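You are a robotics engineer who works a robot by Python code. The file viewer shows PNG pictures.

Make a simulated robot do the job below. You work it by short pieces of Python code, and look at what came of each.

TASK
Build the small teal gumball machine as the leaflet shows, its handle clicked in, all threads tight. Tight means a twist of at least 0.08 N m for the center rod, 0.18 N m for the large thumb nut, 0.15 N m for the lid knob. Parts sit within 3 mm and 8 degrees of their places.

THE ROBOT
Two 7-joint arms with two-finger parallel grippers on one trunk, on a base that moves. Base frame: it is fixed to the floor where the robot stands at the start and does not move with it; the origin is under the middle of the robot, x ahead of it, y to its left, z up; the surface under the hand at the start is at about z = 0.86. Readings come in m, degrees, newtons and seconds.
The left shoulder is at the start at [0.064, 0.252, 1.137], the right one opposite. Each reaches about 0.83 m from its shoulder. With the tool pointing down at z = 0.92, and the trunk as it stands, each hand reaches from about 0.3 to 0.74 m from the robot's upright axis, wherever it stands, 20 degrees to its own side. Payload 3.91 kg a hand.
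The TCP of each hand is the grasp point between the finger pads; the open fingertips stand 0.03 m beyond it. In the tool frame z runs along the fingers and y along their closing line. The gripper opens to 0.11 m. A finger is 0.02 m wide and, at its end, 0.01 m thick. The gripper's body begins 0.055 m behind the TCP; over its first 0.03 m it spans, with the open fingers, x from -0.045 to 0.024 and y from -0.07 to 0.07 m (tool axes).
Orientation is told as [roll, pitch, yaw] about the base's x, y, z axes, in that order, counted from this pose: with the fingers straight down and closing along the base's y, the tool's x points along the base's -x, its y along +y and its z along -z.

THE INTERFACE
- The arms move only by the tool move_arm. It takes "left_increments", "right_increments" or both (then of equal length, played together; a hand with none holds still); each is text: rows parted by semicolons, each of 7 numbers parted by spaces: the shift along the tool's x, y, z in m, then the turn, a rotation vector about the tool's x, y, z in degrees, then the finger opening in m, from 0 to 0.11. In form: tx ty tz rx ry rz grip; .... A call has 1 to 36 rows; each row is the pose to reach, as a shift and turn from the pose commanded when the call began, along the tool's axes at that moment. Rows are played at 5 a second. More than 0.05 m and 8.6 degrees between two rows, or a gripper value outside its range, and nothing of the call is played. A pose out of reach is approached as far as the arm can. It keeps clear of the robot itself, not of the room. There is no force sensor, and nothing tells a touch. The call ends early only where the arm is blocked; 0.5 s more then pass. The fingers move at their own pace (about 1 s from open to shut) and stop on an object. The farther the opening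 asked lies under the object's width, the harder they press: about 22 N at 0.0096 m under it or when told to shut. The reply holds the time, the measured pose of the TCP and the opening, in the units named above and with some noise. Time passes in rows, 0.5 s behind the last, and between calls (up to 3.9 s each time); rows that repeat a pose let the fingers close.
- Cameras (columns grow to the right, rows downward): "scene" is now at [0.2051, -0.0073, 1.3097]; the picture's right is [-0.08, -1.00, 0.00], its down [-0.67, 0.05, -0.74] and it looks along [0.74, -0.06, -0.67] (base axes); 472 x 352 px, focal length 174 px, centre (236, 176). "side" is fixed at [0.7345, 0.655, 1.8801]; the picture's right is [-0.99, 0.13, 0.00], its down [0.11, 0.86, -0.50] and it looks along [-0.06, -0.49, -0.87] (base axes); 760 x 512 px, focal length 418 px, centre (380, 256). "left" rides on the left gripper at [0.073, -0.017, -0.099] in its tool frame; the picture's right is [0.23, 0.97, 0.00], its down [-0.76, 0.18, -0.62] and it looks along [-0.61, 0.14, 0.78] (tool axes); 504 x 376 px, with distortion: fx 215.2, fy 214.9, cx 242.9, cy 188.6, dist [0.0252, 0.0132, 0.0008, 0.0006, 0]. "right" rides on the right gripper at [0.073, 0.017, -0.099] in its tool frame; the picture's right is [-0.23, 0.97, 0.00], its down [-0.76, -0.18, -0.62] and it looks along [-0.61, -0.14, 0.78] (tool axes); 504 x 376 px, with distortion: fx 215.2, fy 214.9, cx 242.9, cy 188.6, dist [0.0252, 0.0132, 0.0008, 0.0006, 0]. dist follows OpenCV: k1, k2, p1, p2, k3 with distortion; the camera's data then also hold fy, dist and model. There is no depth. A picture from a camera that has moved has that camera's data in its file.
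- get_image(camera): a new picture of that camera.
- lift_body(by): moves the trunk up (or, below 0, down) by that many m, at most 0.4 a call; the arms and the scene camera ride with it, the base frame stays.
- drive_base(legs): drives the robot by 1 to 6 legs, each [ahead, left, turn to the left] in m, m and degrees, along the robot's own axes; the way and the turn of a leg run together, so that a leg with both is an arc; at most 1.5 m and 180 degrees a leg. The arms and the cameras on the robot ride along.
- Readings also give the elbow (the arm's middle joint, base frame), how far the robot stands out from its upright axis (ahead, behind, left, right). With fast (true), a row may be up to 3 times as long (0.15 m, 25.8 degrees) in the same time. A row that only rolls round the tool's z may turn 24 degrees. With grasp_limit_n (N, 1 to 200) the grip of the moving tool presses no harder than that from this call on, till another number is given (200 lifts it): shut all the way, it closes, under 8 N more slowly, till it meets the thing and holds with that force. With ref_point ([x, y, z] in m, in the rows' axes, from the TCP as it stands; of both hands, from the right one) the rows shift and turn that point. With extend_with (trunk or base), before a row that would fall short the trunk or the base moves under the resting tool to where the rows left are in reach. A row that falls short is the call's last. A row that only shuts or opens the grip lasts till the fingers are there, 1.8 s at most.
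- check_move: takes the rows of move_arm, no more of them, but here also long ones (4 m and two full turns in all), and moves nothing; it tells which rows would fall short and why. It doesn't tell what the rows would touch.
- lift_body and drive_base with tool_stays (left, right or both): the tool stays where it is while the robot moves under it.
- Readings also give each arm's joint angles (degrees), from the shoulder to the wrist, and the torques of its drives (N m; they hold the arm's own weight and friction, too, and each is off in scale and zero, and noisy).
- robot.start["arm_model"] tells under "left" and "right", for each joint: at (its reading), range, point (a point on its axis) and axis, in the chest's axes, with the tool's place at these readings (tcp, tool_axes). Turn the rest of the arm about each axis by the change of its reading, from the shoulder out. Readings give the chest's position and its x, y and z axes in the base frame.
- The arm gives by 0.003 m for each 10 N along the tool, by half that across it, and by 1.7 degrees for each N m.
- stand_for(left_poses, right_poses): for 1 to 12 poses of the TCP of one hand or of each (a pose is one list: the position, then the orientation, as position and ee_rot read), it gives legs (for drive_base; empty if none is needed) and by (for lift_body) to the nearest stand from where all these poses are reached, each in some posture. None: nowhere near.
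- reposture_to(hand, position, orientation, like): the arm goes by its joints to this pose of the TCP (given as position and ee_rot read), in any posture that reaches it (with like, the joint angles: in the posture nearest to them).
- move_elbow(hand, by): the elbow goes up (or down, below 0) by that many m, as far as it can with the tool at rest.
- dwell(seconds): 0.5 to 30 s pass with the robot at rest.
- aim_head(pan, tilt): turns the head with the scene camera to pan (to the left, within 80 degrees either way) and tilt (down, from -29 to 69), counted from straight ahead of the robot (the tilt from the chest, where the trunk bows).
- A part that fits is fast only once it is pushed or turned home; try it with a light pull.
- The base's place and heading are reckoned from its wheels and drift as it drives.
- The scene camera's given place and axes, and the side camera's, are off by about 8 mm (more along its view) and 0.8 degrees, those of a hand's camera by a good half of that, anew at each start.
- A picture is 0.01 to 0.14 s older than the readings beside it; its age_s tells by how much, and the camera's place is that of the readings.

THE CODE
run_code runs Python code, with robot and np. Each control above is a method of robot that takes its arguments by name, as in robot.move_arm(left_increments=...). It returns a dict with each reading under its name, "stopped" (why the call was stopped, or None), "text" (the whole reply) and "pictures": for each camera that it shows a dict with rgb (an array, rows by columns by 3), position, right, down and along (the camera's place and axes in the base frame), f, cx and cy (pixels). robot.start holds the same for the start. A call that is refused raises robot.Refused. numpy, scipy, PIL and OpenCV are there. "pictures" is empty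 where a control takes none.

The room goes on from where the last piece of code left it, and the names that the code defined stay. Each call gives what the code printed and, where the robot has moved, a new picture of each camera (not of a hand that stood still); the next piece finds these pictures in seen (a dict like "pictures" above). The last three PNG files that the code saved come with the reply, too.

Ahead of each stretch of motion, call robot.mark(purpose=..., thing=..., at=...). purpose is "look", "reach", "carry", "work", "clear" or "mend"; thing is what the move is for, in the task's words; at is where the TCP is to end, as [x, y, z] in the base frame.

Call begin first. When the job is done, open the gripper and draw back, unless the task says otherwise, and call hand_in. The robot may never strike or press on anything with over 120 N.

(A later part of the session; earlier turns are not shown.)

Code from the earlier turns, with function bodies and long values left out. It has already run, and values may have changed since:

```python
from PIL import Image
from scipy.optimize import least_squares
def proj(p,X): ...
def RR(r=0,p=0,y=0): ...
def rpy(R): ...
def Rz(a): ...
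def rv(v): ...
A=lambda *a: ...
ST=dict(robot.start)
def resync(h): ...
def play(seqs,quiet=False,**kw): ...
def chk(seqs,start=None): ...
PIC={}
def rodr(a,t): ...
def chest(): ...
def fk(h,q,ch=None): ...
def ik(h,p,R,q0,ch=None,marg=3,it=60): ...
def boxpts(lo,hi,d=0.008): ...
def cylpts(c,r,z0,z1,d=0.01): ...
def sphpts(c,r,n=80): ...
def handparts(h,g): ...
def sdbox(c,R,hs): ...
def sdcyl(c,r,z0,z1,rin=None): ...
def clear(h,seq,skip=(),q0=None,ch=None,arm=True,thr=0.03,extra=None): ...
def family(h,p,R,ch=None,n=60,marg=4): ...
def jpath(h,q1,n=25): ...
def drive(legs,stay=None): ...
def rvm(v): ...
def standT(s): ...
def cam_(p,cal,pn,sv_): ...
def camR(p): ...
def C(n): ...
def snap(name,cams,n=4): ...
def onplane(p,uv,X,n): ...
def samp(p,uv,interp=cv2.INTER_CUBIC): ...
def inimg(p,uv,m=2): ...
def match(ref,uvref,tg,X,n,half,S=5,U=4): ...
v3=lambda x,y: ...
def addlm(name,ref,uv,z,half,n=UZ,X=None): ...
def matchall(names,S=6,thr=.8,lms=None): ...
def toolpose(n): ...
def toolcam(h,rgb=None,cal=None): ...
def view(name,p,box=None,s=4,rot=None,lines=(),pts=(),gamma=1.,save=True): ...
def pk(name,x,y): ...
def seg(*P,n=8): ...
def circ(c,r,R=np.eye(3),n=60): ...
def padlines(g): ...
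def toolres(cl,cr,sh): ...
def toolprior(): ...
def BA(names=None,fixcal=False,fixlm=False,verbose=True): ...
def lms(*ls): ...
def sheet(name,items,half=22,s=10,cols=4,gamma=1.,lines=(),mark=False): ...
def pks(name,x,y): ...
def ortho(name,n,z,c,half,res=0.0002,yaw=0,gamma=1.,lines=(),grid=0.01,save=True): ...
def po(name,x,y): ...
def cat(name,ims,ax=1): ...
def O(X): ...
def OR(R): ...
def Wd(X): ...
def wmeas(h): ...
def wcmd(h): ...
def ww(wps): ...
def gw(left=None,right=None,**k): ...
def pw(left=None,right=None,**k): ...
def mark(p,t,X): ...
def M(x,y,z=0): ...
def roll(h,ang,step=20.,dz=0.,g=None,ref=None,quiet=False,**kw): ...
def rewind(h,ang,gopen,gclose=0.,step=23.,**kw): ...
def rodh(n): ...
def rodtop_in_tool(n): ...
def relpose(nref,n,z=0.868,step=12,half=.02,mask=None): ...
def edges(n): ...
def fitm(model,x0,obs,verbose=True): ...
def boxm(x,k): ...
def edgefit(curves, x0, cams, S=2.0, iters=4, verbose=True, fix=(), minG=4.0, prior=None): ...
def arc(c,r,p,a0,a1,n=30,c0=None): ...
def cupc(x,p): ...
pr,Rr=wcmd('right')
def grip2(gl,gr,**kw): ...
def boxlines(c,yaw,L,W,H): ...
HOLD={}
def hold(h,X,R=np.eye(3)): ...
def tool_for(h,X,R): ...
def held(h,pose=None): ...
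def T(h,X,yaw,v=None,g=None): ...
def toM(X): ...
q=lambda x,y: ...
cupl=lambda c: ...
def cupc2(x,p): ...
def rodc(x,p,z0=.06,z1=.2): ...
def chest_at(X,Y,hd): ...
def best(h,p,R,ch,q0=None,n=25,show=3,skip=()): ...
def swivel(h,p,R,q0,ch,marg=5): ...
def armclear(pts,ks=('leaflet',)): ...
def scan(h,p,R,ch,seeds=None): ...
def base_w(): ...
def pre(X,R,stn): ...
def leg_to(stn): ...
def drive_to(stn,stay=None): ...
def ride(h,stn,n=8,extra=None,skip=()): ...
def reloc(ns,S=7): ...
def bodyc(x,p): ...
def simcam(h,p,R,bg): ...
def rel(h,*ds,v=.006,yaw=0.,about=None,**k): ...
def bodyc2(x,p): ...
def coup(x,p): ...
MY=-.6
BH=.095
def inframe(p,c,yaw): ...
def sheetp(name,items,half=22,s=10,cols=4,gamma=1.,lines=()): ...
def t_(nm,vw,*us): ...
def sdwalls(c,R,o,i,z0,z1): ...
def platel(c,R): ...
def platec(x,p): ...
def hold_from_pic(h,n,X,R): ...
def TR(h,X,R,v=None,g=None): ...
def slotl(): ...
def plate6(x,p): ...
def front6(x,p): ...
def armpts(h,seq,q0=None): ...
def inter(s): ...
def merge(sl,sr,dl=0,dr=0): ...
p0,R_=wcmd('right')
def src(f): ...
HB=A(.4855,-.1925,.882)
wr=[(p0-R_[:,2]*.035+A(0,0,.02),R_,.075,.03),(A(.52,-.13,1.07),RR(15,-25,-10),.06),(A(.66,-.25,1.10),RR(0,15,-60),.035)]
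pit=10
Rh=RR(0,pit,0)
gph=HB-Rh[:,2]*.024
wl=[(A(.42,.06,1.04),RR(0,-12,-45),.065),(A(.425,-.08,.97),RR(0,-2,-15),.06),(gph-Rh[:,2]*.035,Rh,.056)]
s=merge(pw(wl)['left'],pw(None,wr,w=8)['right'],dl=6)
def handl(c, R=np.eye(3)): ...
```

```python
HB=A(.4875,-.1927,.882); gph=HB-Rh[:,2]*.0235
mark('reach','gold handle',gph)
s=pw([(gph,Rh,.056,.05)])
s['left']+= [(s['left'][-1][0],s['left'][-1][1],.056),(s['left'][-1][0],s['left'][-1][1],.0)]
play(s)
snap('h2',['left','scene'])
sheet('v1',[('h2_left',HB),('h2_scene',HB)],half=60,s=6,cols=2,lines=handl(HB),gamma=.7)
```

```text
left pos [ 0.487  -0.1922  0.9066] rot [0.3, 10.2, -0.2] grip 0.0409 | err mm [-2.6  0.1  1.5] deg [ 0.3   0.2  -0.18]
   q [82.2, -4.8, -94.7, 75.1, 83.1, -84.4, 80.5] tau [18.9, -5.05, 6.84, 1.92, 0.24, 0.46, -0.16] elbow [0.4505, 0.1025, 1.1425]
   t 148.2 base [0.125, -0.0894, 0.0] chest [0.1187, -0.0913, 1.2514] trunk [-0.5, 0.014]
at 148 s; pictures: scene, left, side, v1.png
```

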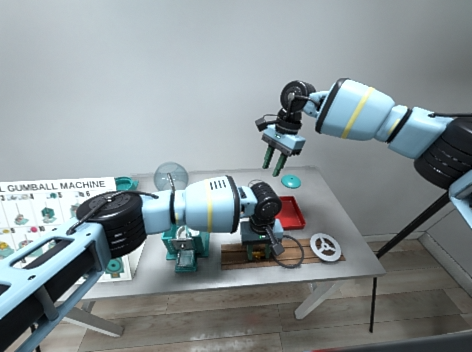

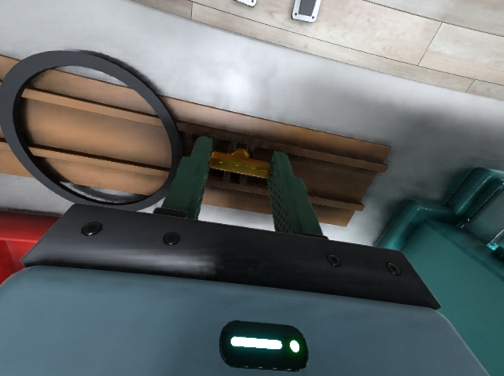

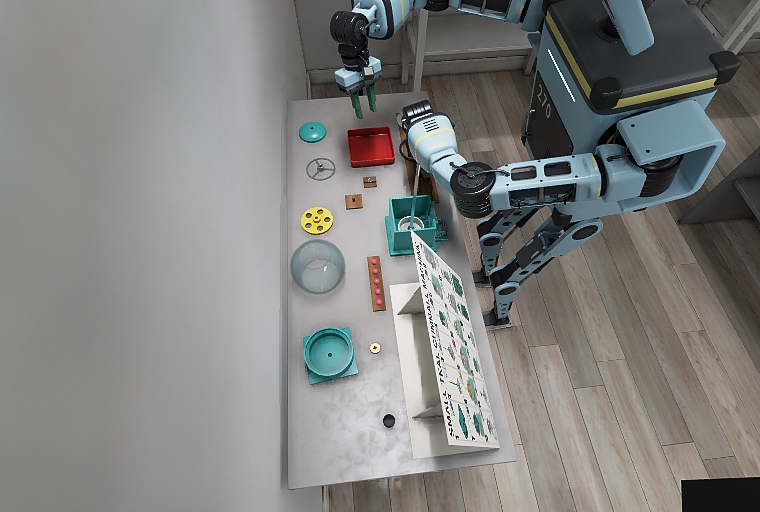

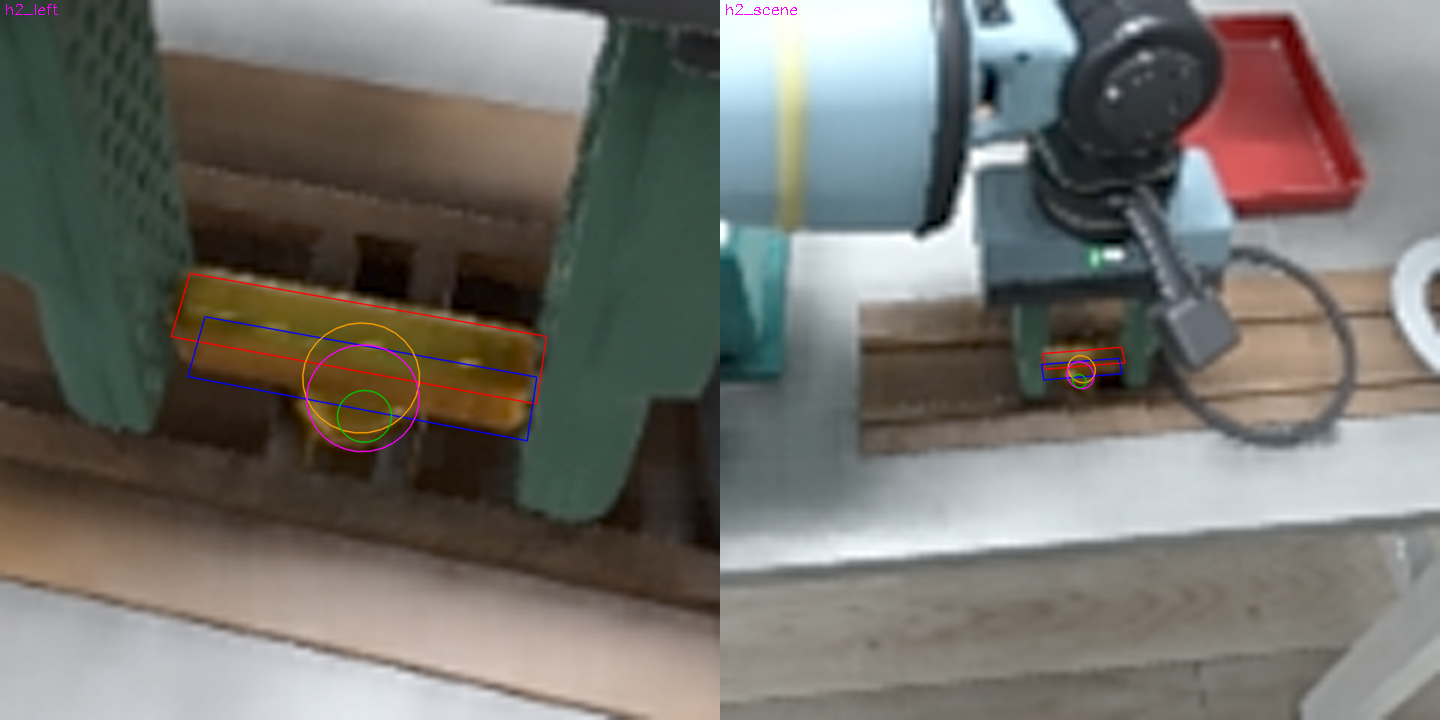

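```python
pm,Rm=wmeas('left'); 
hold_from_pic('left','h2_left',HB+A(.0003,.0007,0),np.eye(3)); print(HOLD['left'])
Ri=RR(0,pit-90,MY); Rins=Ri@Rh.T
BORE=M(-.067,0,.0605)
def hpose(d):  # bar centre when hub face is d in front of the boss face
    return tool_for('left',M(-.067-.013-d,0,.0605),Rins)
p1,R1=hpose(.020); print(p1,rpy(R1))
pc,Rc=wcmd('left')
wl=[(pc+A(-.003,0,.035),Rc,0,.08),(A(.44,-.08,.965),RR(0,-35,0),0),(p1+A(-.02,0,.004),R1,0),(p1,R1,0,.05)]
Rhold=RR(0,30,-90+MY); ghold=M(.0526,-.017,BH+.002)
wr=[(A(.56,-.125,1.005),RR(0,43,-90),.035)]
sl=pw(wl)['left']; sr=pw(None,wr)['right']; print(len(sl),len(sr))
s=merge(sl,sr,dr=len(sl)-len(sr)); clear('left',s['left']); clear('right',s['right']); inter(s); print(chk(s))
import inspect; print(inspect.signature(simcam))
pr=simcam('right',*wr[0][:2]); print(proj(pr,BORE))
```

```text
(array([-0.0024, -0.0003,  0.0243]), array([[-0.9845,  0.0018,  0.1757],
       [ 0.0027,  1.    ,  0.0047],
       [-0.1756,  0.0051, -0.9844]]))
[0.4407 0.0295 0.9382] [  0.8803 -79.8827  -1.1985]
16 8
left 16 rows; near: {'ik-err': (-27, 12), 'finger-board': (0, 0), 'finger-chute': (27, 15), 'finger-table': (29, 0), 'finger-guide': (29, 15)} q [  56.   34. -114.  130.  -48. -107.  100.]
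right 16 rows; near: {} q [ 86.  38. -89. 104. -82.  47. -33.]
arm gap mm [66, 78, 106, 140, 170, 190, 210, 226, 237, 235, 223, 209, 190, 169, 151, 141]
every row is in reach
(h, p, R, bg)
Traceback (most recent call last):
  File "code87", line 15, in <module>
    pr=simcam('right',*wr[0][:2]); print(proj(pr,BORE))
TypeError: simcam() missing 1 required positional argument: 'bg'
at 148 s; pictures: scene, side
```

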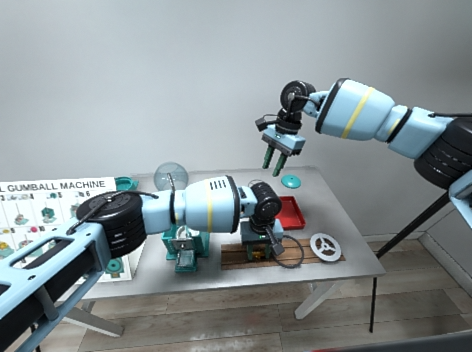

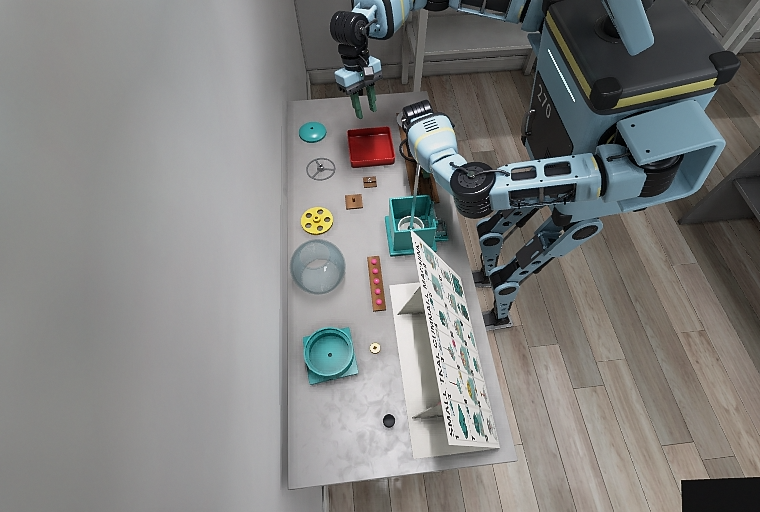

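```python
am=robot.start['arm_model']['left']
print([(j['range']) for j in am['joints']] if 'joints' in am else am)
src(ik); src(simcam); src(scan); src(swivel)
q=np.array(ST['left']['q']) if 'left' in ST and isinstance(ST['left'],dict) else None
print(ST.keys())
```

```text
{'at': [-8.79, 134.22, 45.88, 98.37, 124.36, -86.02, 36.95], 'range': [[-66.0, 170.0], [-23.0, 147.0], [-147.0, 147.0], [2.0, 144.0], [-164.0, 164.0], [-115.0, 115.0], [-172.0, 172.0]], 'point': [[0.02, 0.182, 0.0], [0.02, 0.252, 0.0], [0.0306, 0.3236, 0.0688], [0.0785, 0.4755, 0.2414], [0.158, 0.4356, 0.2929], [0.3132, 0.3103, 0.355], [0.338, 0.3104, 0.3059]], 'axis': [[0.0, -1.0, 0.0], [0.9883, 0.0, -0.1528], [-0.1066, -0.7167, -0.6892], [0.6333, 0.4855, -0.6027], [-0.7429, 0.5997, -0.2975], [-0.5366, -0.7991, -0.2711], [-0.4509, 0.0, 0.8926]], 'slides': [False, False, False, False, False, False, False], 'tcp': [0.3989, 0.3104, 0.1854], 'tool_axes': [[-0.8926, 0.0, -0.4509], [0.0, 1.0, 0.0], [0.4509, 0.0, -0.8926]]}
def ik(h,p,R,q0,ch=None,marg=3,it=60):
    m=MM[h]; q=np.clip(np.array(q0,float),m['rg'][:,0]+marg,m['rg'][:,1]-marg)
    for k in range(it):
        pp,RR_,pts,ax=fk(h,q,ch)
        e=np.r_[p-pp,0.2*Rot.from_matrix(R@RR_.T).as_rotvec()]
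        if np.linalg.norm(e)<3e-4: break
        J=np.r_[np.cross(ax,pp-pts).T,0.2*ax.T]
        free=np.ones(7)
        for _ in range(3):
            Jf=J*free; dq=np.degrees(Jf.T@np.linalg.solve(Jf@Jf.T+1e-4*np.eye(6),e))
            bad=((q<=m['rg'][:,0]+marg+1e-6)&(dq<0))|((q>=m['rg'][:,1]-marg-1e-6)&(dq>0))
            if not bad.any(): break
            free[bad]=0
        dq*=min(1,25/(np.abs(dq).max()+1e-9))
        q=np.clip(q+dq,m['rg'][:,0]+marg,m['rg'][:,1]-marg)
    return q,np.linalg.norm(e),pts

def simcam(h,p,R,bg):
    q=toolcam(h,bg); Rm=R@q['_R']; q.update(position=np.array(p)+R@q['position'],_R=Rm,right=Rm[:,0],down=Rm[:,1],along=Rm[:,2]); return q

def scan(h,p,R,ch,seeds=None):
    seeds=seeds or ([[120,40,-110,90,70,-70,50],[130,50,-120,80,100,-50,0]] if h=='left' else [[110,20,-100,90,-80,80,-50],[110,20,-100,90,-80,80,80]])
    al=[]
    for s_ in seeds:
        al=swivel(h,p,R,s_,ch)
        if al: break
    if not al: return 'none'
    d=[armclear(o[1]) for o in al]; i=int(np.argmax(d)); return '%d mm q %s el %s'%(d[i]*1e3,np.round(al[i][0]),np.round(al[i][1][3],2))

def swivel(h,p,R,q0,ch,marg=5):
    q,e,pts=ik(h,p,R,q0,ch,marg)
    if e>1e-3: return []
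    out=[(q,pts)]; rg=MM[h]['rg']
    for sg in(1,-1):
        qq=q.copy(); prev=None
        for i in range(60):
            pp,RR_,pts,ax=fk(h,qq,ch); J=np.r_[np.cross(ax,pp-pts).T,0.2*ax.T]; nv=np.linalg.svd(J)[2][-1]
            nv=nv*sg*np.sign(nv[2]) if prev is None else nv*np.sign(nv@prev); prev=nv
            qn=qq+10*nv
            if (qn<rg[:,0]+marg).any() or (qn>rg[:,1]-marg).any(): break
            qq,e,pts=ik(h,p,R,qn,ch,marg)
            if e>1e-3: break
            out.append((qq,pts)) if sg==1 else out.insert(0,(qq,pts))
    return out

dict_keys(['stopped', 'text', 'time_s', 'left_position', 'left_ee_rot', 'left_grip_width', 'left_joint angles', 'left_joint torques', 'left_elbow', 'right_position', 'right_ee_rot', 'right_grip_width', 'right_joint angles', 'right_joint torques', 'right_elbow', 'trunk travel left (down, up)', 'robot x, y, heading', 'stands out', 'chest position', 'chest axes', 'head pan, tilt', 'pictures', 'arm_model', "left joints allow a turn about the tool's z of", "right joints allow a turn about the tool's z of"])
at 148 s; pictures: none, as the robot has not moved
```

```python
def qtrace(h,seq,every=1):
    q=np.array(ST[h+'_joint angles'])
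    for i,(p,R,g) in enumerate(seq):
        q,e,pts=ik(h,p,R,q)
        if i%every==0 or i==len(seq)-1: print(i,np.round(Wd(p),3),np.round(rpy(R)),np.round(q),round(e*1e3,1),'el',np.round(pts[3],2),'wr',np.round(pts[5],2))
qtrace('left',s['left'])
print(ST['stands out'])
pr=simcam('right',*wr[0][:2],PIC['h1_right']['rgb']); print(proj(pr,BORE))
view('v1',pr,s=2,lines=handl(M(-.1,0,.0605),Rins)+boxlines(M(0,0,0),MY,.11,.11,BH))
```

```text
0 [ 0.49  -0.191  0.919] [-0.  9. -0.] [ 83.  -4. -94.  78.  83. -85.  82.] 0.2 el [0.45 0.11 1.15] wr [ 0.52 -0.19  1.11]
1 [ 0.485 -0.182  0.937] [ 0.  6. -0.] [ 86.  -1. -94.  85.  81. -85.  87.] 0.0 el [0.46 0.12 1.16] wr [ 0.5  -0.18  1.13]
2 [ 0.477 -0.166  0.946] [ 0. -1. -0.] [ 88.   2. -96.  94.  76. -85.  93.] 0.0 el [0.46 0.14 1.17] wr [ 0.47 -0.17  1.14]
3 [ 0.47  -0.149  0.95 ] [-0. -7. -0.] [ 89.   4. -98. 102.  70. -85. 100.] 0.0 el [0.47 0.16 1.18] wr [ 0.44 -0.15  1.14]
4 [ 0.462 -0.132  0.954] [  0. -14.  -0.] [  91.    6. -101.  110.   63.  -86.  107.] 0.0 el [0.47 0.17 1.19] wr [ 0.41 -0.13  1.14]
5 [ 0.455 -0.115  0.957] [  0. -21.  -0.] [  92.    8. -104.  117.   56.  -89.  113.] 0.0 el [0.47 0.18 1.19] wr [ 0.38 -0.11  1.13]
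6 [ 0.448 -0.098  0.961] [  0. -28.  -0.] [  93.    9. -107.  123.   49.  -92.  119.] 0.0 el [0.47 0.18 1.2 ] wr [ 0.36 -0.1   1.13]
7 [ 0.441 -0.081  0.963] [  0. -35.  -0.] [  94.    9. -111.  128.   42.  -97.  125.] 0.0 el [0.47 0.18 1.2 ] wr [ 0.33 -0.08  1.12]
8 [ 0.437 -0.064  0.962] [  0. -42.  -0.] [  94.    9. -116.  132.   34. -101.  129.] 0.0 el [0.47 0.18 1.2 ] wr [ 0.31 -0.06  1.1 ]
9 [ 0.434 -0.047  0.958] [  0. -49.  -0.] [  94.    8. -122.  134.   26. -106.  133.] 0.0 el [0.47 0.18 1.19] wr [ 0.29 -0.05  1.08]
10 [ 0.431 -0.03   0.955] [  0. -55.  -0.] [  93.    7. -129.  136.   18. -112.  137.] 0.0 el [0.47 0.18 1.19] wr [ 0.27 -0.03  1.06]
11 [ 0.428 -0.013  0.951] [  0. -62.  -0.] [ 104.   -8. -144.  136.   25. -112.  161.] 0.2 el [0.47 0.1  1.24] wr [ 0.26 -0.01  1.04]
12 [0.425 0.003 0.948] [  0. -69.  -1.] [ 103.   -4. -144.  136.   22. -112.  157.] 27.3 el [0.47 0.12 1.24] wr [ 0.27 -0.    1.04]
13 [0.426 0.019 0.944] [  1. -76.  -1.] [  55.   32. -113.  133.  -44. -110.   97.] 0.0 el [0.34 0.31 1.03] wr [0.24 0.02 0.99]
14 [0.433 0.028 0.94 ] [  1. -79.  -1.] [  55.   33. -114.  131.  -48. -108.   99.] 0.0 el [0.34 0.32 1.03] wr [0.24 0.03 0.98]
15 [0.441 0.029 0.938] [  1. -80.  -1.] [  56.   34. -114.  130.  -48. -107.  100.] 0.1 el [0.34 0.32 1.03] wr [0.25 0.03 0.97]
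[0.617, 0.28, 0.312, 0.46]
[161.4263  35.5226]
at 148 s; pictures: v1.png
```

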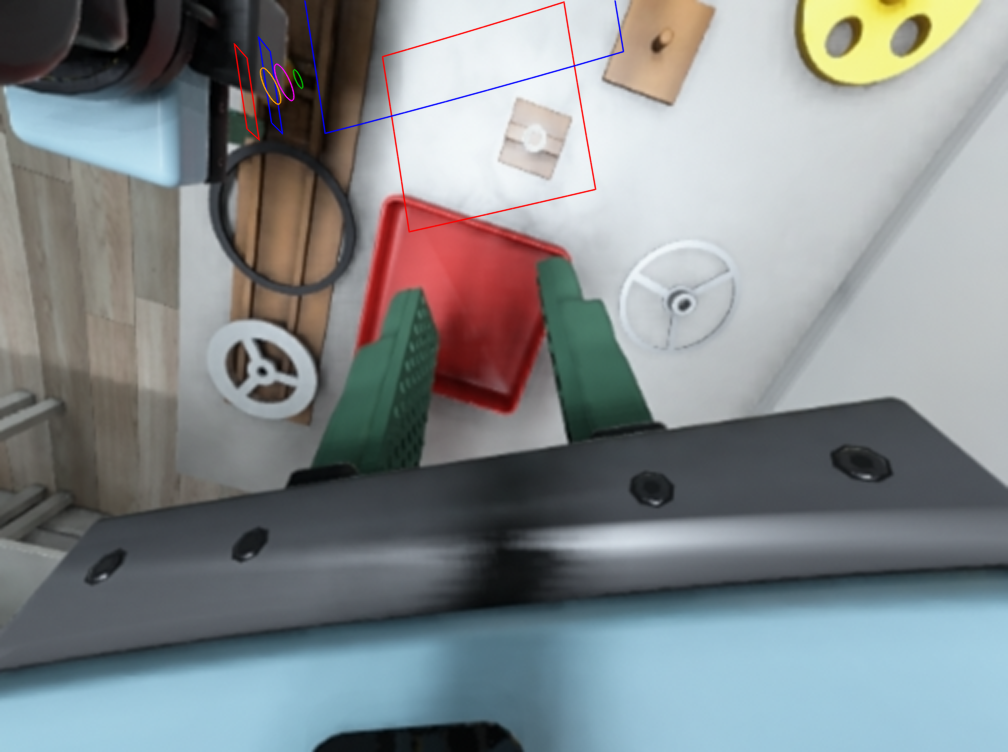

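```python
wr=[(A(.555,-.125,1.0),RR(0,47,-90),.035)]
sr=pw(None,wr)['right']
s=merge(sl,sr,dr=len(sl)-len(sr)); c=chk(s); print(c)
assert 'every row' in c
mark('carry','gold handle',p1)
play(s)
snap('h3',['scene','side','left','right'])
X,R=held('left',toolpose('h3_left'))
L=handl(X,R)+[circ(BORE,.004,Rins),circ(BORE,.009,Rins)]
sheet('v1',[('h3_left',(X+BORE)/2),('h3_right',(X+BORE)/2)],half=50,s=7,cols=2,lines=L,gamma=.7)
sheet('v2',[('h3_left',(X+BORE)/2),('h3_right',(X+BORE)/2)],half=50,s=7,cols=2,gamma=.7)
```

```text
every row is in reach
left pos [0.4362 0.0298 0.9393] rot [1.3, -79.7, -1.6] grip 0.0409 | err mm [-2.8 -0.2  1.1] deg [0.08 0.18 0.08]
   q [51.1, 34.7, -109.4, 130.3, -50.3, -104.5, 96.8] tau [10.2, 0.48, 2.73, 5.73, -0.88, -0.18, -0.12] elbow [0.3185, 0.3243, 1.0195]
right pos [ 0.5518 -0.1235  1.0002] rot [-0.1, 46.9, -90.0] grip 0.0351 | err mm [-1.3  1.2  0.2] deg [-0.1   0.07  0.14]
   q [84.0, 39.2, -89.1, 104.9, -79.2, 42.8, -36.1] tau [15.08, -0.13, 9.0, 1.86, 0.31, -0.62, 0.01] elbow [0.4018, -0.5304, 1.1674]
   t 153.0 base [0.125, -0.0894, 0.0] chest [0.1187, -0.0916, 1.2513] trunk [-0.5, 0.014]
at 153 s; pictures: scene, right, left, side, v1.png, v2.png
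```

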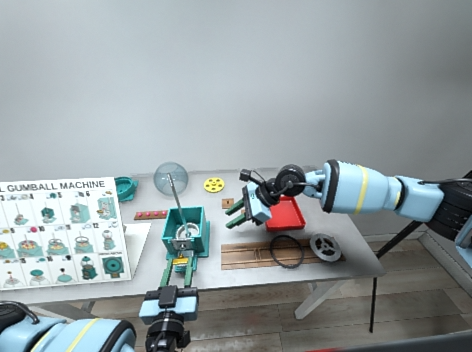

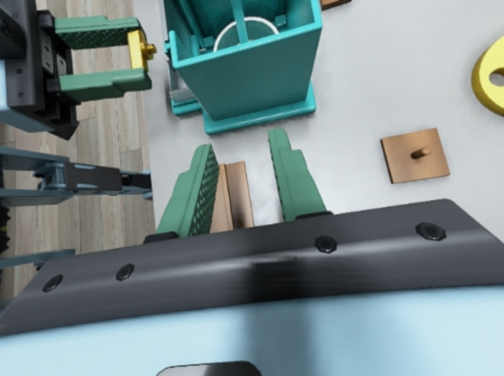

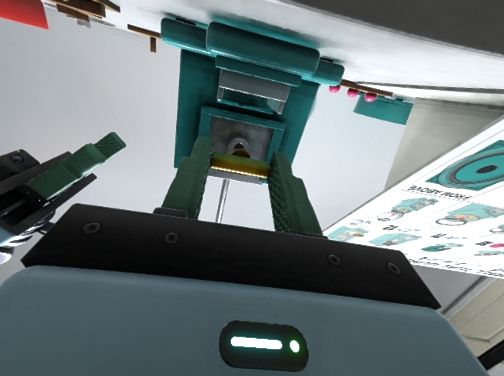

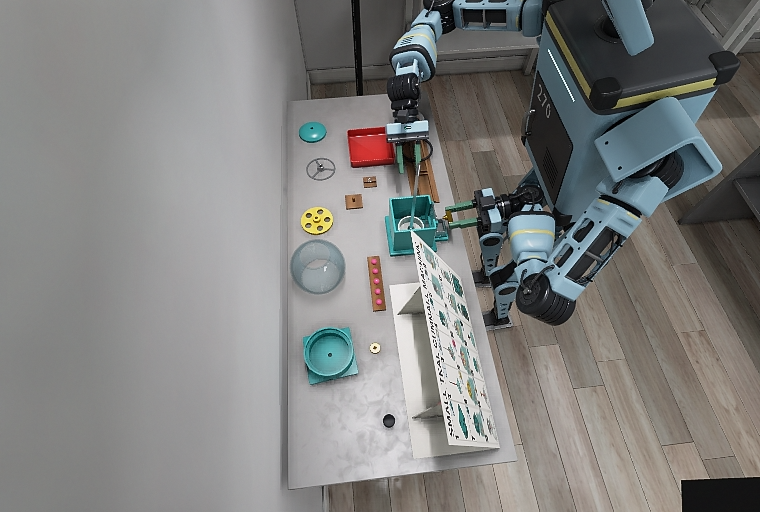

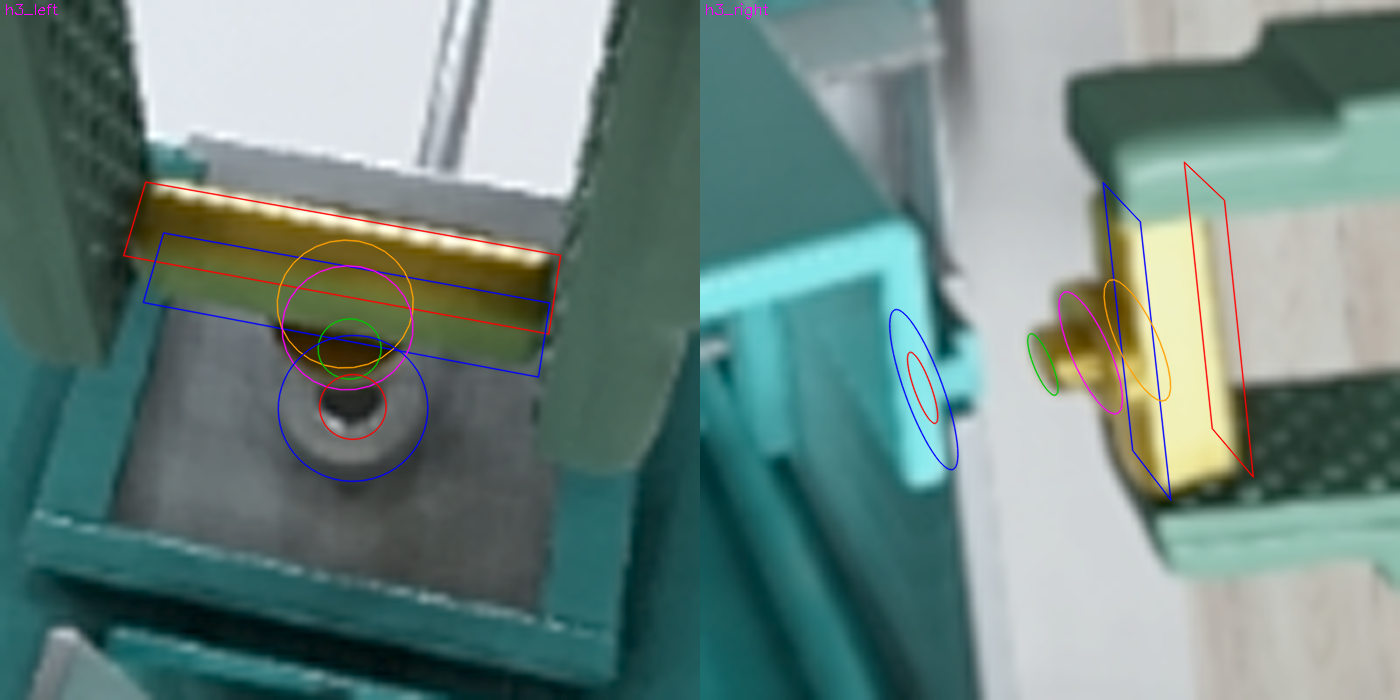

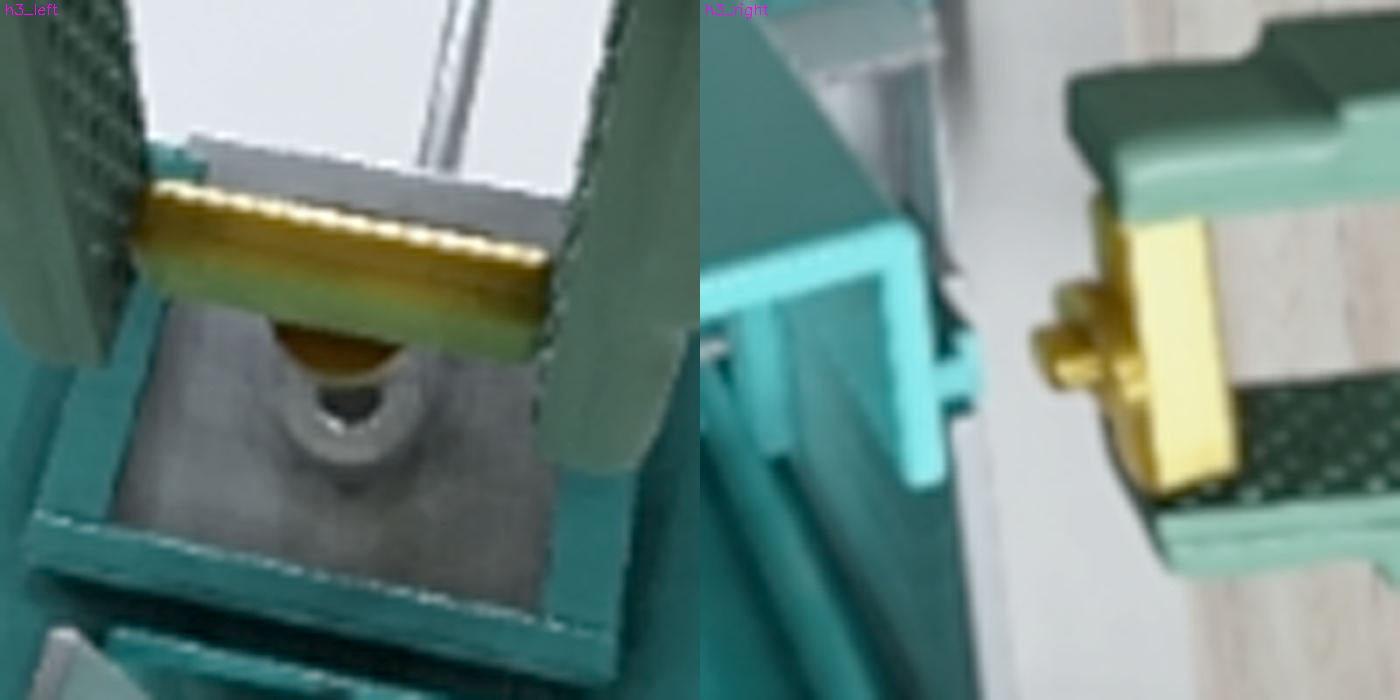

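```python
def movecam(p,x,c):
    # apply inverse of an object's displacement x (t, rotvec deg about c) to the camera
    Q=rv(x[3:6]); q=dict(p); Rm=Q.T@p['_R']; q.update(position=c+Q.T@(p['position']-c-x[:3]),_R=Rm,right=Rm[:,0],down=Rm[:,1],along=Rm[:,2]); return q
def mach3(x,p):
    c=M(-.06,0,.06); Q=rv(x[3:6]); f=lambda a,b,z:c+x[:3]+Q@(M(a,b,z)-c); o,i,H=.055,.0504,.095
    if p['cam']=='left':
        return [seg(f(-o,o,.012),f(-o,o,.07),n=25),seg(f(-o,-o,.012),f(-o,-o,.06),n=25),seg(f(-.0637,.0266,.044),f(-.0637,.0266,.07),n=15),seg(f(-.0637,-.0266,.044),f(-.0637,-.0266,.07),n=15),seg(f(-.0595,.022,H),f(-.0595,-.022,H),n=20)]
    return [seg(f(-.05,-o,H),f(.05,-o,H),n=25),seg(f(-.046,-i,H),f(.046,-i,H),n=25),seg(f(-.05,-o,0),f(.05,-o,0),n=25),seg(f(o,-o,.01),f(o,-o,.09),n=20),seg(f(-o,-o,.01),f(-o,-o,.06),n=20),seg(f(-i,-.046,H),f(-i,-.028,H),n=10),seg(f(o,-.05,H),f(o,-.03,H),n=10),seg(f(i,-.046,H),f(i,-.03,H),n=10)]
xl=edgefit(mach3,np.zeros(6),[C('h3_left')],S=3,fix=(3,4,5))
xr=edgefit(mach3,np.zeros(6),[C('h3_right')],S=3,fix=(3,4,5))
view('v1','h3_left',(160,10,340,200),s=5,rot=True,lines=mach3(xl,C('h3_left'))+[circ(BORE+xl[:3],.004,Rins),circ(BORE+xl[:3],.009,Rins)],gamma=.6)
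view('v2','h3_right',(90,0,340,150),s=5,lines=mach3(xr,C('h3_right')),gamma=.8)
```

```text
[0.0025 0.0006 0.0023 0.     0.     0.    ] n 92 med 0.16
[0.001  0.0014 0.0002 0.     0.     0.    ] n 122 med 0.25
at 153 s; pictures: v1.png, v2.png
```

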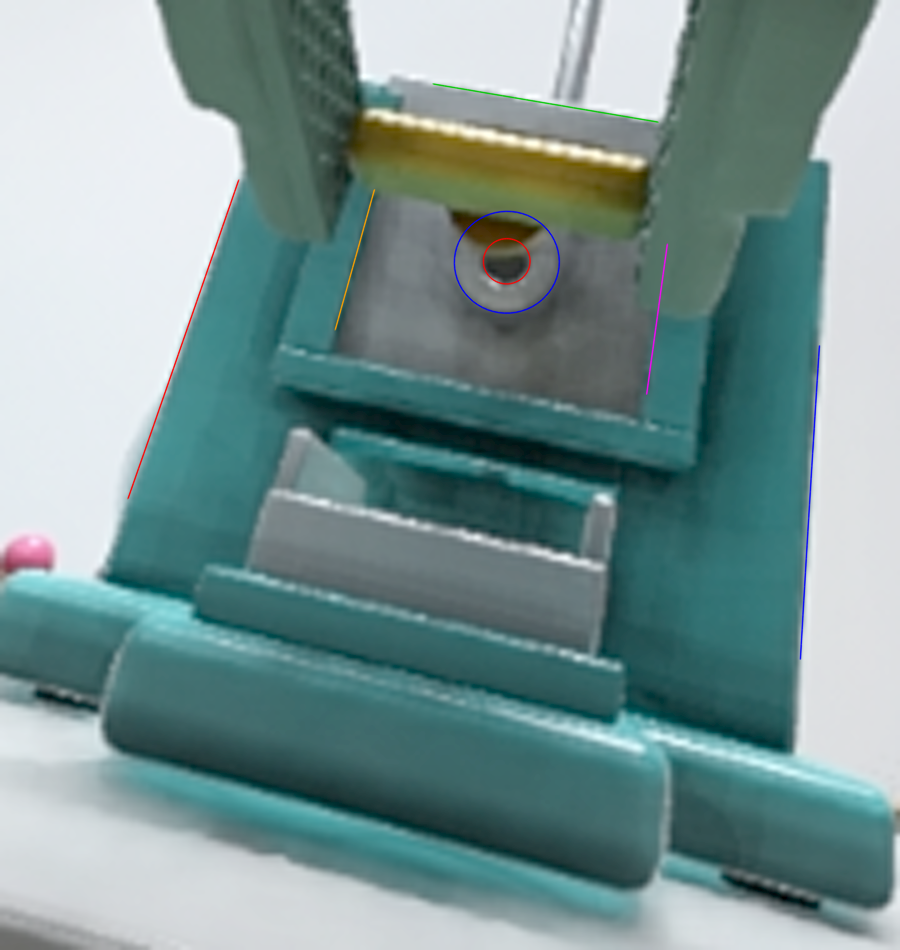

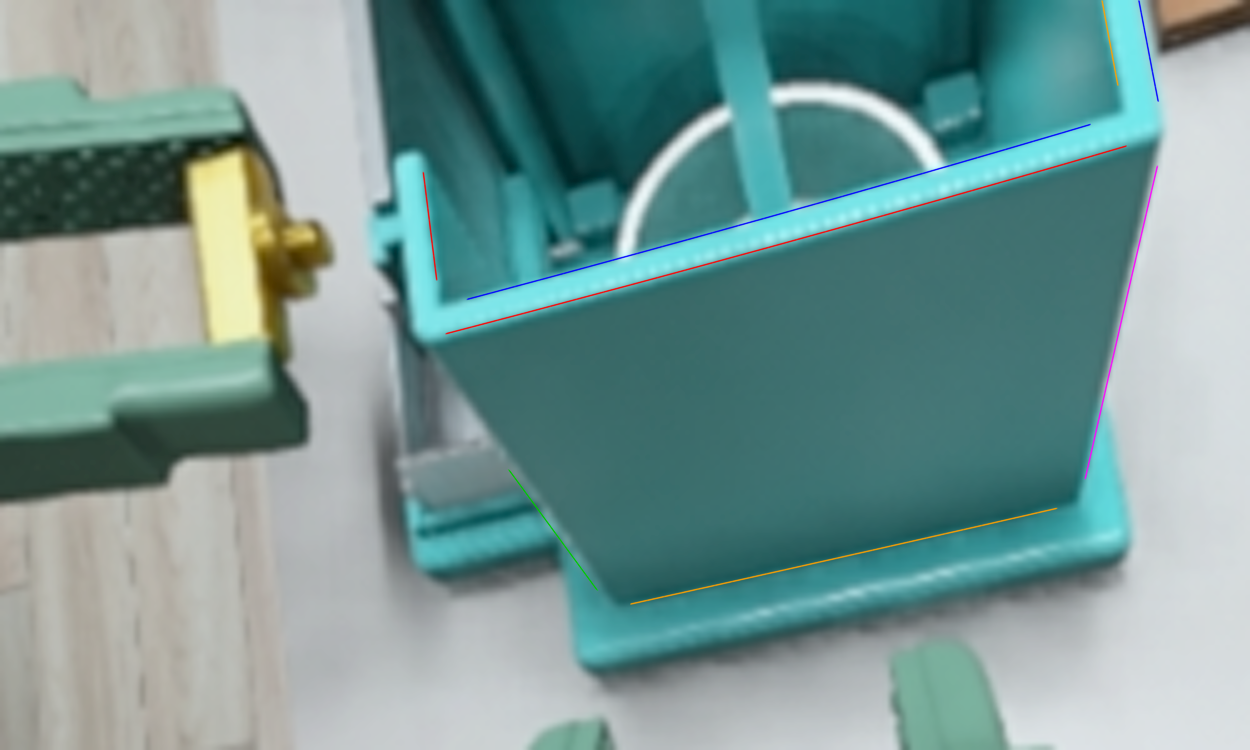

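```python
cc=M(-.06,0,.06); cl=movecam(C('h3_left'),xl,cc); cr=movecam(C('h3_right'),xr,cc)
def sil(c,ax,r,z0,z1,p,n=8):
    v=p['position']-c; v=v-ax*(v@ax); v/=np.linalg.norm(v); w=np.cross(ax,v)
    return [seg(c+s_*r*w+ax*z0,c+s_*r*w+ax*z1,n=n) for s_ in(1,-1)]
def arc3(c,ax,r,p,a0,a1,n=20):
    v=p['position']-c; v=v-ax*(v@ax); v/=np.linalg.norm(v); w=np.cross(ax,v); a=np.radians(np.linspace(a0,a1,n))[:,None]
    return c+r*(np.cos(a)*v+np.sin(a)*w)
def hand7(x,p):
    # x: centre (machine frame), pitch(about y), yaw, t, D, rh, lh, rs, ls
    c=M(*x[:3]); Q=Rz(MY+x[4])@rv([0,x[3],0]); f=lambda a,b,z:c+Q@A(a,b,z); t,D,rh,lh,rs,ls=x[5:]; ax=Q[:,0]
    if p['cam']=='left':
        return [seg(f(-D/2,.017,t/2),f(-D/2,-.017,t/2),n=20),seg(f(D/2,.017,-t/2),f(D/2,.009,-t/2)),seg(f(D/2,-.017,-t/2),f(D/2,-.009,-t/2)),arc3(f(D/2+lh,0,0),ax,rh,p,-55,55)]
    return [seg(f(-D/2,.018,t/2),f(-D/2,-.012,t/2),n=20),seg(f(D/2,.018,t/2),f(D/2,-.012,t/2),n=20),seg(f(D/2,-.009,-t/2),f(D/2,-.018,-t/2)),arc3(f(D/2+lh+ls,0,0),ax,rs,p,120,240,10)]+sil(c,ax,rs,D/2+lh+.002,D/2+lh+ls-.001,p,5)+sil(c,ax,rh,D/2+.002,D/2+lh-.001,p,4)[:2]
X,R=held('left',toolpose('h3_left')); x0=np.r_[toM(X-xl[:3]),0,0,.008,.012,.007,.005,.0033,.007]; print(x0)
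xh=edgefit(hand7,x0,[cl,cr],S=2,fix=(3,4))
ims=[view('a',cl,(205,130,285,190),s=9,rot=True,lines=hand7(xh,cl),gamma=.6,save=False),view('b',cr,(105,20,185,80),s=9,lines=hand7(xh,cr),save=False),view('c',cl,(205,130,285,190),s=9,rot=True,gamma=.6,save=False),view('d',cr,(105,20,185,80),s=9,save=False)]
Image.fromarray(np.concatenate([np.concatenate(ims[:2],1),np.concatenate(ims[2:],1)],0)).save('v1.png')
```

```text
[-0.1065 -0.0005  0.0595  0.      0.      0.008   0.012   0.007   0.005   0.0033  0.007 ]
[-0.1036  0.0001  0.0608  0.      0.      0.0068  0.0105  0.0082  0.0009  0.0043  0.0112] n 118 med 0.19
at 153 s; pictures: v1.png
```

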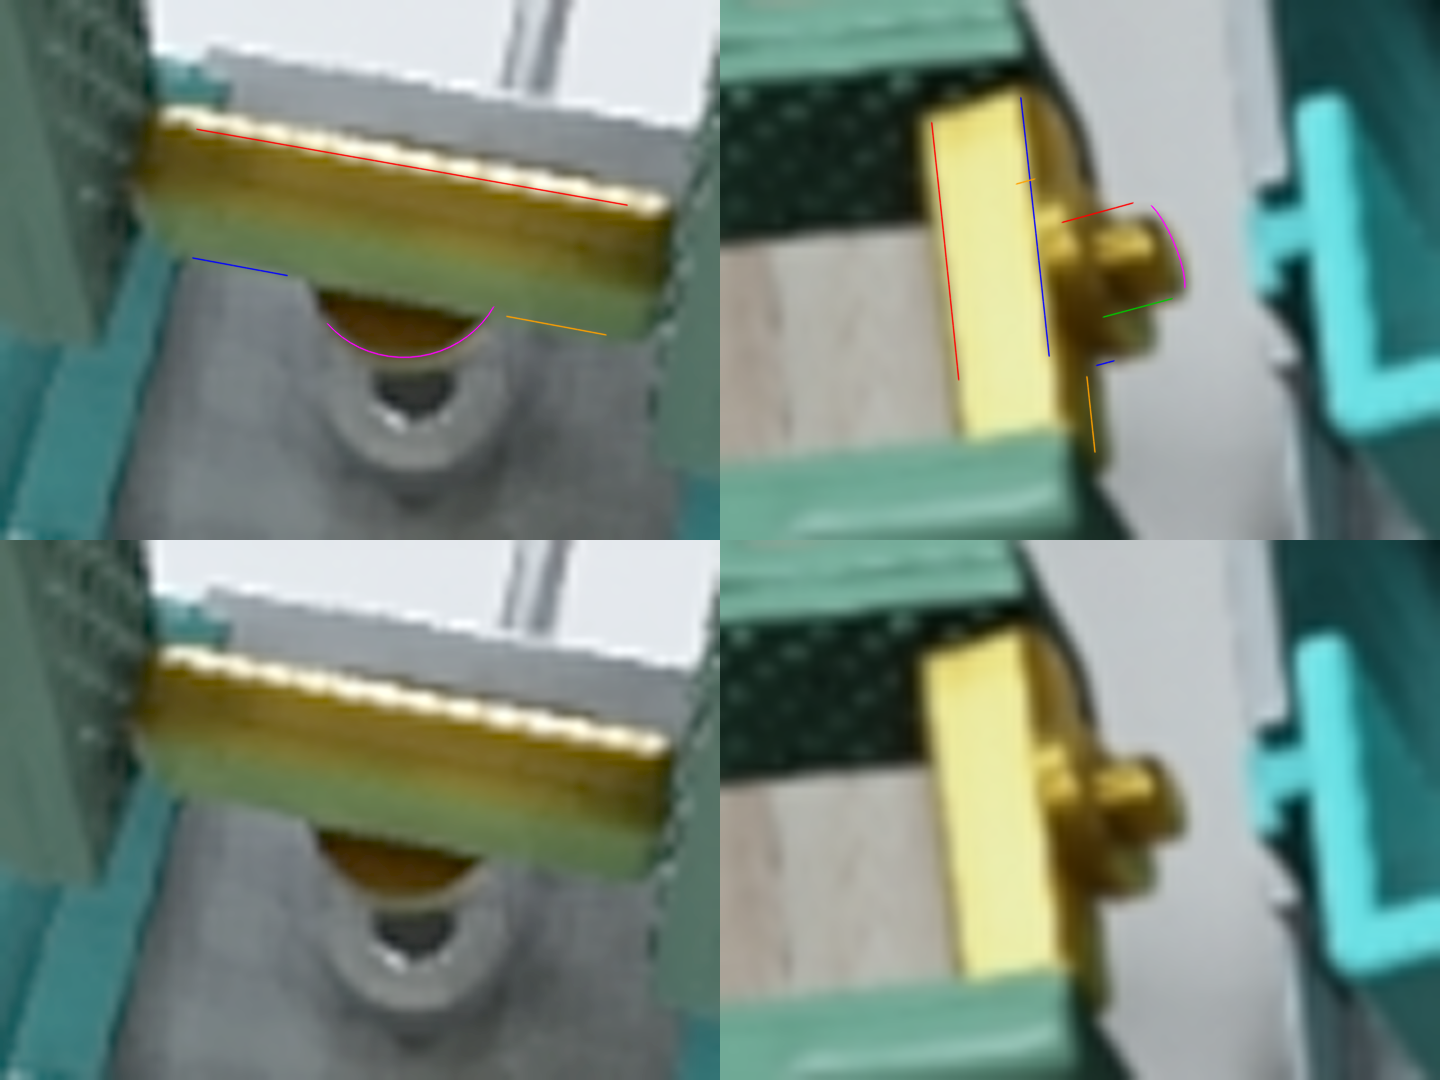

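```python
def cdist2(p,uv,L):
    P=proj(p,L); a,b=P[:-1],P[1:]; d=b-a; t=np.clip(((uv-a)*d).sum(1)/((d*d).sum(1)+1e-12),0,1); return np.linalg.norm(a+t[:,None]*d-uv,axis=1).min()
def uvof(name,x,y): return pk(name,x,y)[1]
print(pk('a',318,300)[1:])
def hmodel(x):
    c=M(*x[:3]); Q=Rz(MY+x[4])@rv([0,x[3],0]); f=lambda a,b,z:c+Q@A(a,b,z); t,D,rh,lh,rs,ls=x[5:]; Rx=Q@rv([0,90,0])
    return dict(hub=circ(f(D/2+lh,0,0),rh,Rx,90),tip=circ(f(D/2+lh+ls,0,0),rs,Rx,60),root=circ(f(D/2+lh,0,0),rs,Rx,60),tb=seg(f(-D/2,.0205,t/2),f(-D/2,-.0205,t/2)),tf=seg(f(D/2,.0205,t/2),f(D/2,-.0205,t/2)),bf=seg(f(D/2,.0205,-t/2),f(D/2,-.0205,-t/2)),le=seg(f(D/2,.0205,t/2),f(-D/2,.0205,t/2)))
obs=[(cl,'a','hub',[(318,302),(350,350),(405,373),(460,358),(495,320)]),(cl,'a','tb',[(200,110),(620,187)]),(cl,'a','bf',[(230,266),(560,328)]),
     (cr,'b','hub',[(1152-720,330),(1135-720,356),(1108-720,345),(1080-720,290)]),(cr,'b','tip',[(1148-720,214),(1172-720,240),(1185-720,285),(1176-720,304)]),(cr,'b','tb',[(925-720,150),(958-720,400)]),(cr,'b','tf',[(1022-720,130),(1055-720,400)]),(cr,'b','bf',[(1103-720,400),(1110-720,450)]),(cr,'b','le',[(970-720,105)])]
x0=A(-.1036,0,.0605,0,0,.008,.011,.0075,.005,.0035,.007)
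def fres(x):
    m=hmodel(x); return np.r_[[cdist2(p,uvof(n,*u),m[k]) for p,n,k,us in obs for u in us],(x[3:5]-x0[3:5])/5,(x[5:]-x0[5:])*200]
so=least_squares(fres,x0,x_scale=np.r_[[1e-3]*3,1,1,[1e-3]*6]); xh=so.x; print(np.round(xh*1e3,2),np.round(so.fun,2))
L=list(hmodel(xh).values())
ims=[view('a',cl,(205,130,285,190),s=9,rot=True,lines=L,gamma=.6,save=False),view('b',cr,(105,20,185,80),s=9,lines=L,save=False)]
Image.fromarray(np.concatenate(ims[:2],1)).save('v1.png')
print('tip',np.round(toM(hmodel(xh)['tip'][:-1].mean(0))*1e3,2))
```

```text
(array([249.1111, 156.1111]),)
[-103.63   -0.98   61.01  -46.42 1857.62    7.62   11.76    8.14    4.4     4.75    6.74] [ 0.33  0.21  0.22  0.35  0.79  0.61  0.85  0.12  0.47  0.64  0.14  0.69  0.04  0.51  0.36  0.18  0.08  0.49  0.34  0.01  0.61  0.49  0.49  1.42 -0.01  0.37
 -0.08  0.15  0.13 -0.12  0.25 -0.05]
tip [-86.62  -0.43  61.02]
at 153 s; pictures: v1.png
```

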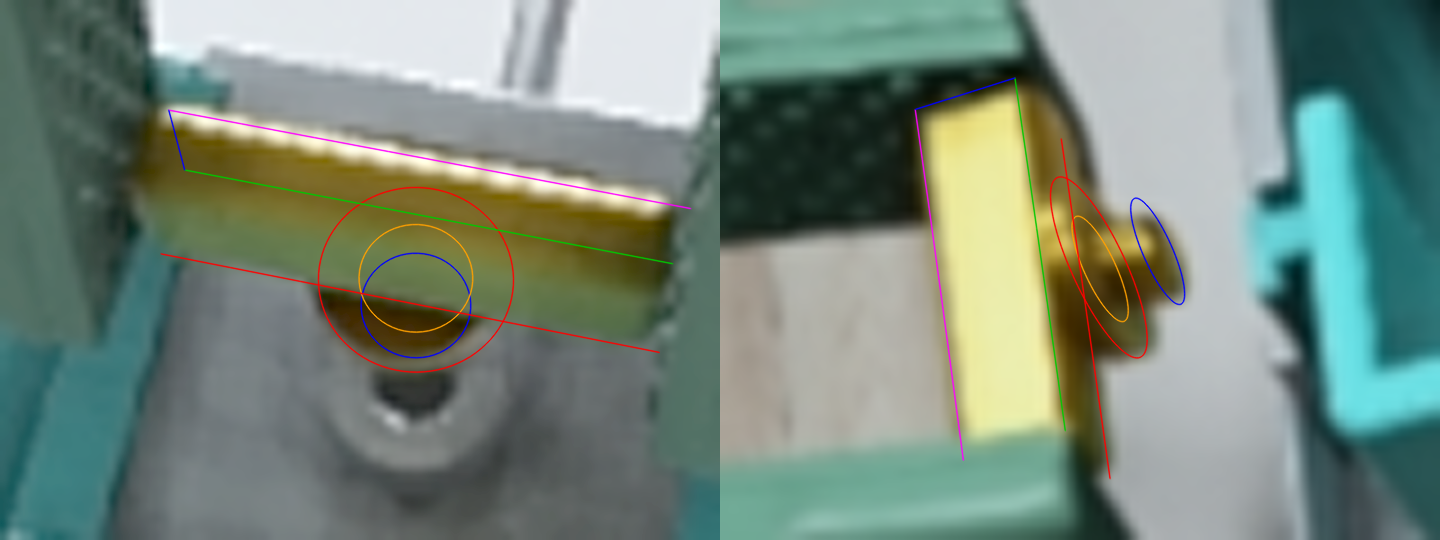

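```python
gh=ghold+A(.001,0,0)
wr=[(gh-Rhold[:,2]*.055+A(0,-.01,0),Rhold,.03),(gh-Rhold[:,2]*.02,Rhold,.025,.08),(gh,Rhold,.025,.05)]
pc,Rc=wcmd('left'); ex=Rz(MY)[:,0]
wl=[(pc+ex*.0145+A(0,0,-.0004),Rc,0,.02)]
sr=pw(None,wr)['right']; sl=pw(wl)['left']; s=merge(sl,sr,dl=max(0,len(sr)-len(sl)))
clear('right',s['right']); inter(s); c=chk(s); print(c); assert 'every row' in c
mark('reach','teal body (steady it)',gh)
play(s)
snap('h4',['left','right'])
def back4(x,p):
    c=M(.05,0,.095); Q=rv(x[3:6]); f=lambda a,b,z:c+x[:3]+Q@(M(a,b,z)-c); o,i,H=.055,.0504,.095
    return [seg(f(o,.005,H),f(o,.05,H),n=20),seg(f(i,.005,H),f(i,.046,H),n=20),seg(f(-.04,o,H),f(.05,o,H),n=20),seg(f(-.04,i,H),f(.046,i,H),n=20)]
xb=edgefit(back4,np.zeros(6),[C('h4_right')],S=4,fix=(2,3,4))
pt,Rt=toolpose('h4_right'); print('wall centre in tool',np.round(Rt.T@(M(.0527,-.005,.085)+xb[:3]-pt)*1e3,1))
view('v1','h4_right',(100,0,400,220),s=4,lines=back4(xb,C('h4_right')))
xl4=edgefit(mach3,xl,[C('h4_left')],S=3,fix=(3,4,5)); cl4=movecam(C('h4_left'),xl4,cc)
print('cam moved',np.round(Rz(-MY)@(cl4['position']-cl['position'])*1e3,2))
view('v2',cl4,(160,10,340,200),s=5,rot=True,lines=mach3(np.zeros(6),cl4)+[circ(BORE,.004,Rins),circ(BORE,.009,Rins)],gamma=.6)
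```

```text
right 6 rows; near: {'finger-mbody': (5, 3), 'body-rod': (20, 5), 'finger-rod': (22, 5)} q [ 91.   6. -95.  72. -84.  54. -28.]
arm gap mm [133, 126, 126, 121, 114, 105]
every row is in reach
left pos [0.4516 0.0298 0.9379] rot [1.2, -79.7, -1.5] grip 0.0409 | err mm [-1.9  0.   0.1] deg [0.06 0.18 0.08]
   q [49.7, 35.6, -105.3, 129.1, -49.2, -100.7, 96.0] tau [10.12, 1.19, 2.89, 5.64, -1.0, -0.14, -0.13] elbow [0.3155, 0.3319, 1.0212]
right pos [0.6154 0.0117 0.9725] rot [-0.2, 30.1, -90.7] grip 0.0261 | err mm [-1.3  1.  -0.3] deg [0.1  0.17 0.07]
   q [90.2, 6.3, -94.4, 71.8, -84.2, 54.3, -28.3] tau [17.72, -1.9, 8.65, 1.09, 0.25, -0.52, -0.01] elbow [0.4651, -0.3477, 1.1889]
   t 154.7 base [0.125, -0.0895, 0.0] chest [0.1185, -0.0917, 1.2515] trunk [-0.5, 0.014]
[ 0.0001 -0.0011  0.      0.      0.      0.1642] n 68 med 0.19
wall centre in tool [ 3.   0.7 14.8]
[0.0024 0.0001 0.0016 0.     0.     0.    ] n 92 med 0.15
cam moved [15.33 -0.19  0.02]
at 155 s; pictures: scene, right, left, side, v1.png, v2.png
```

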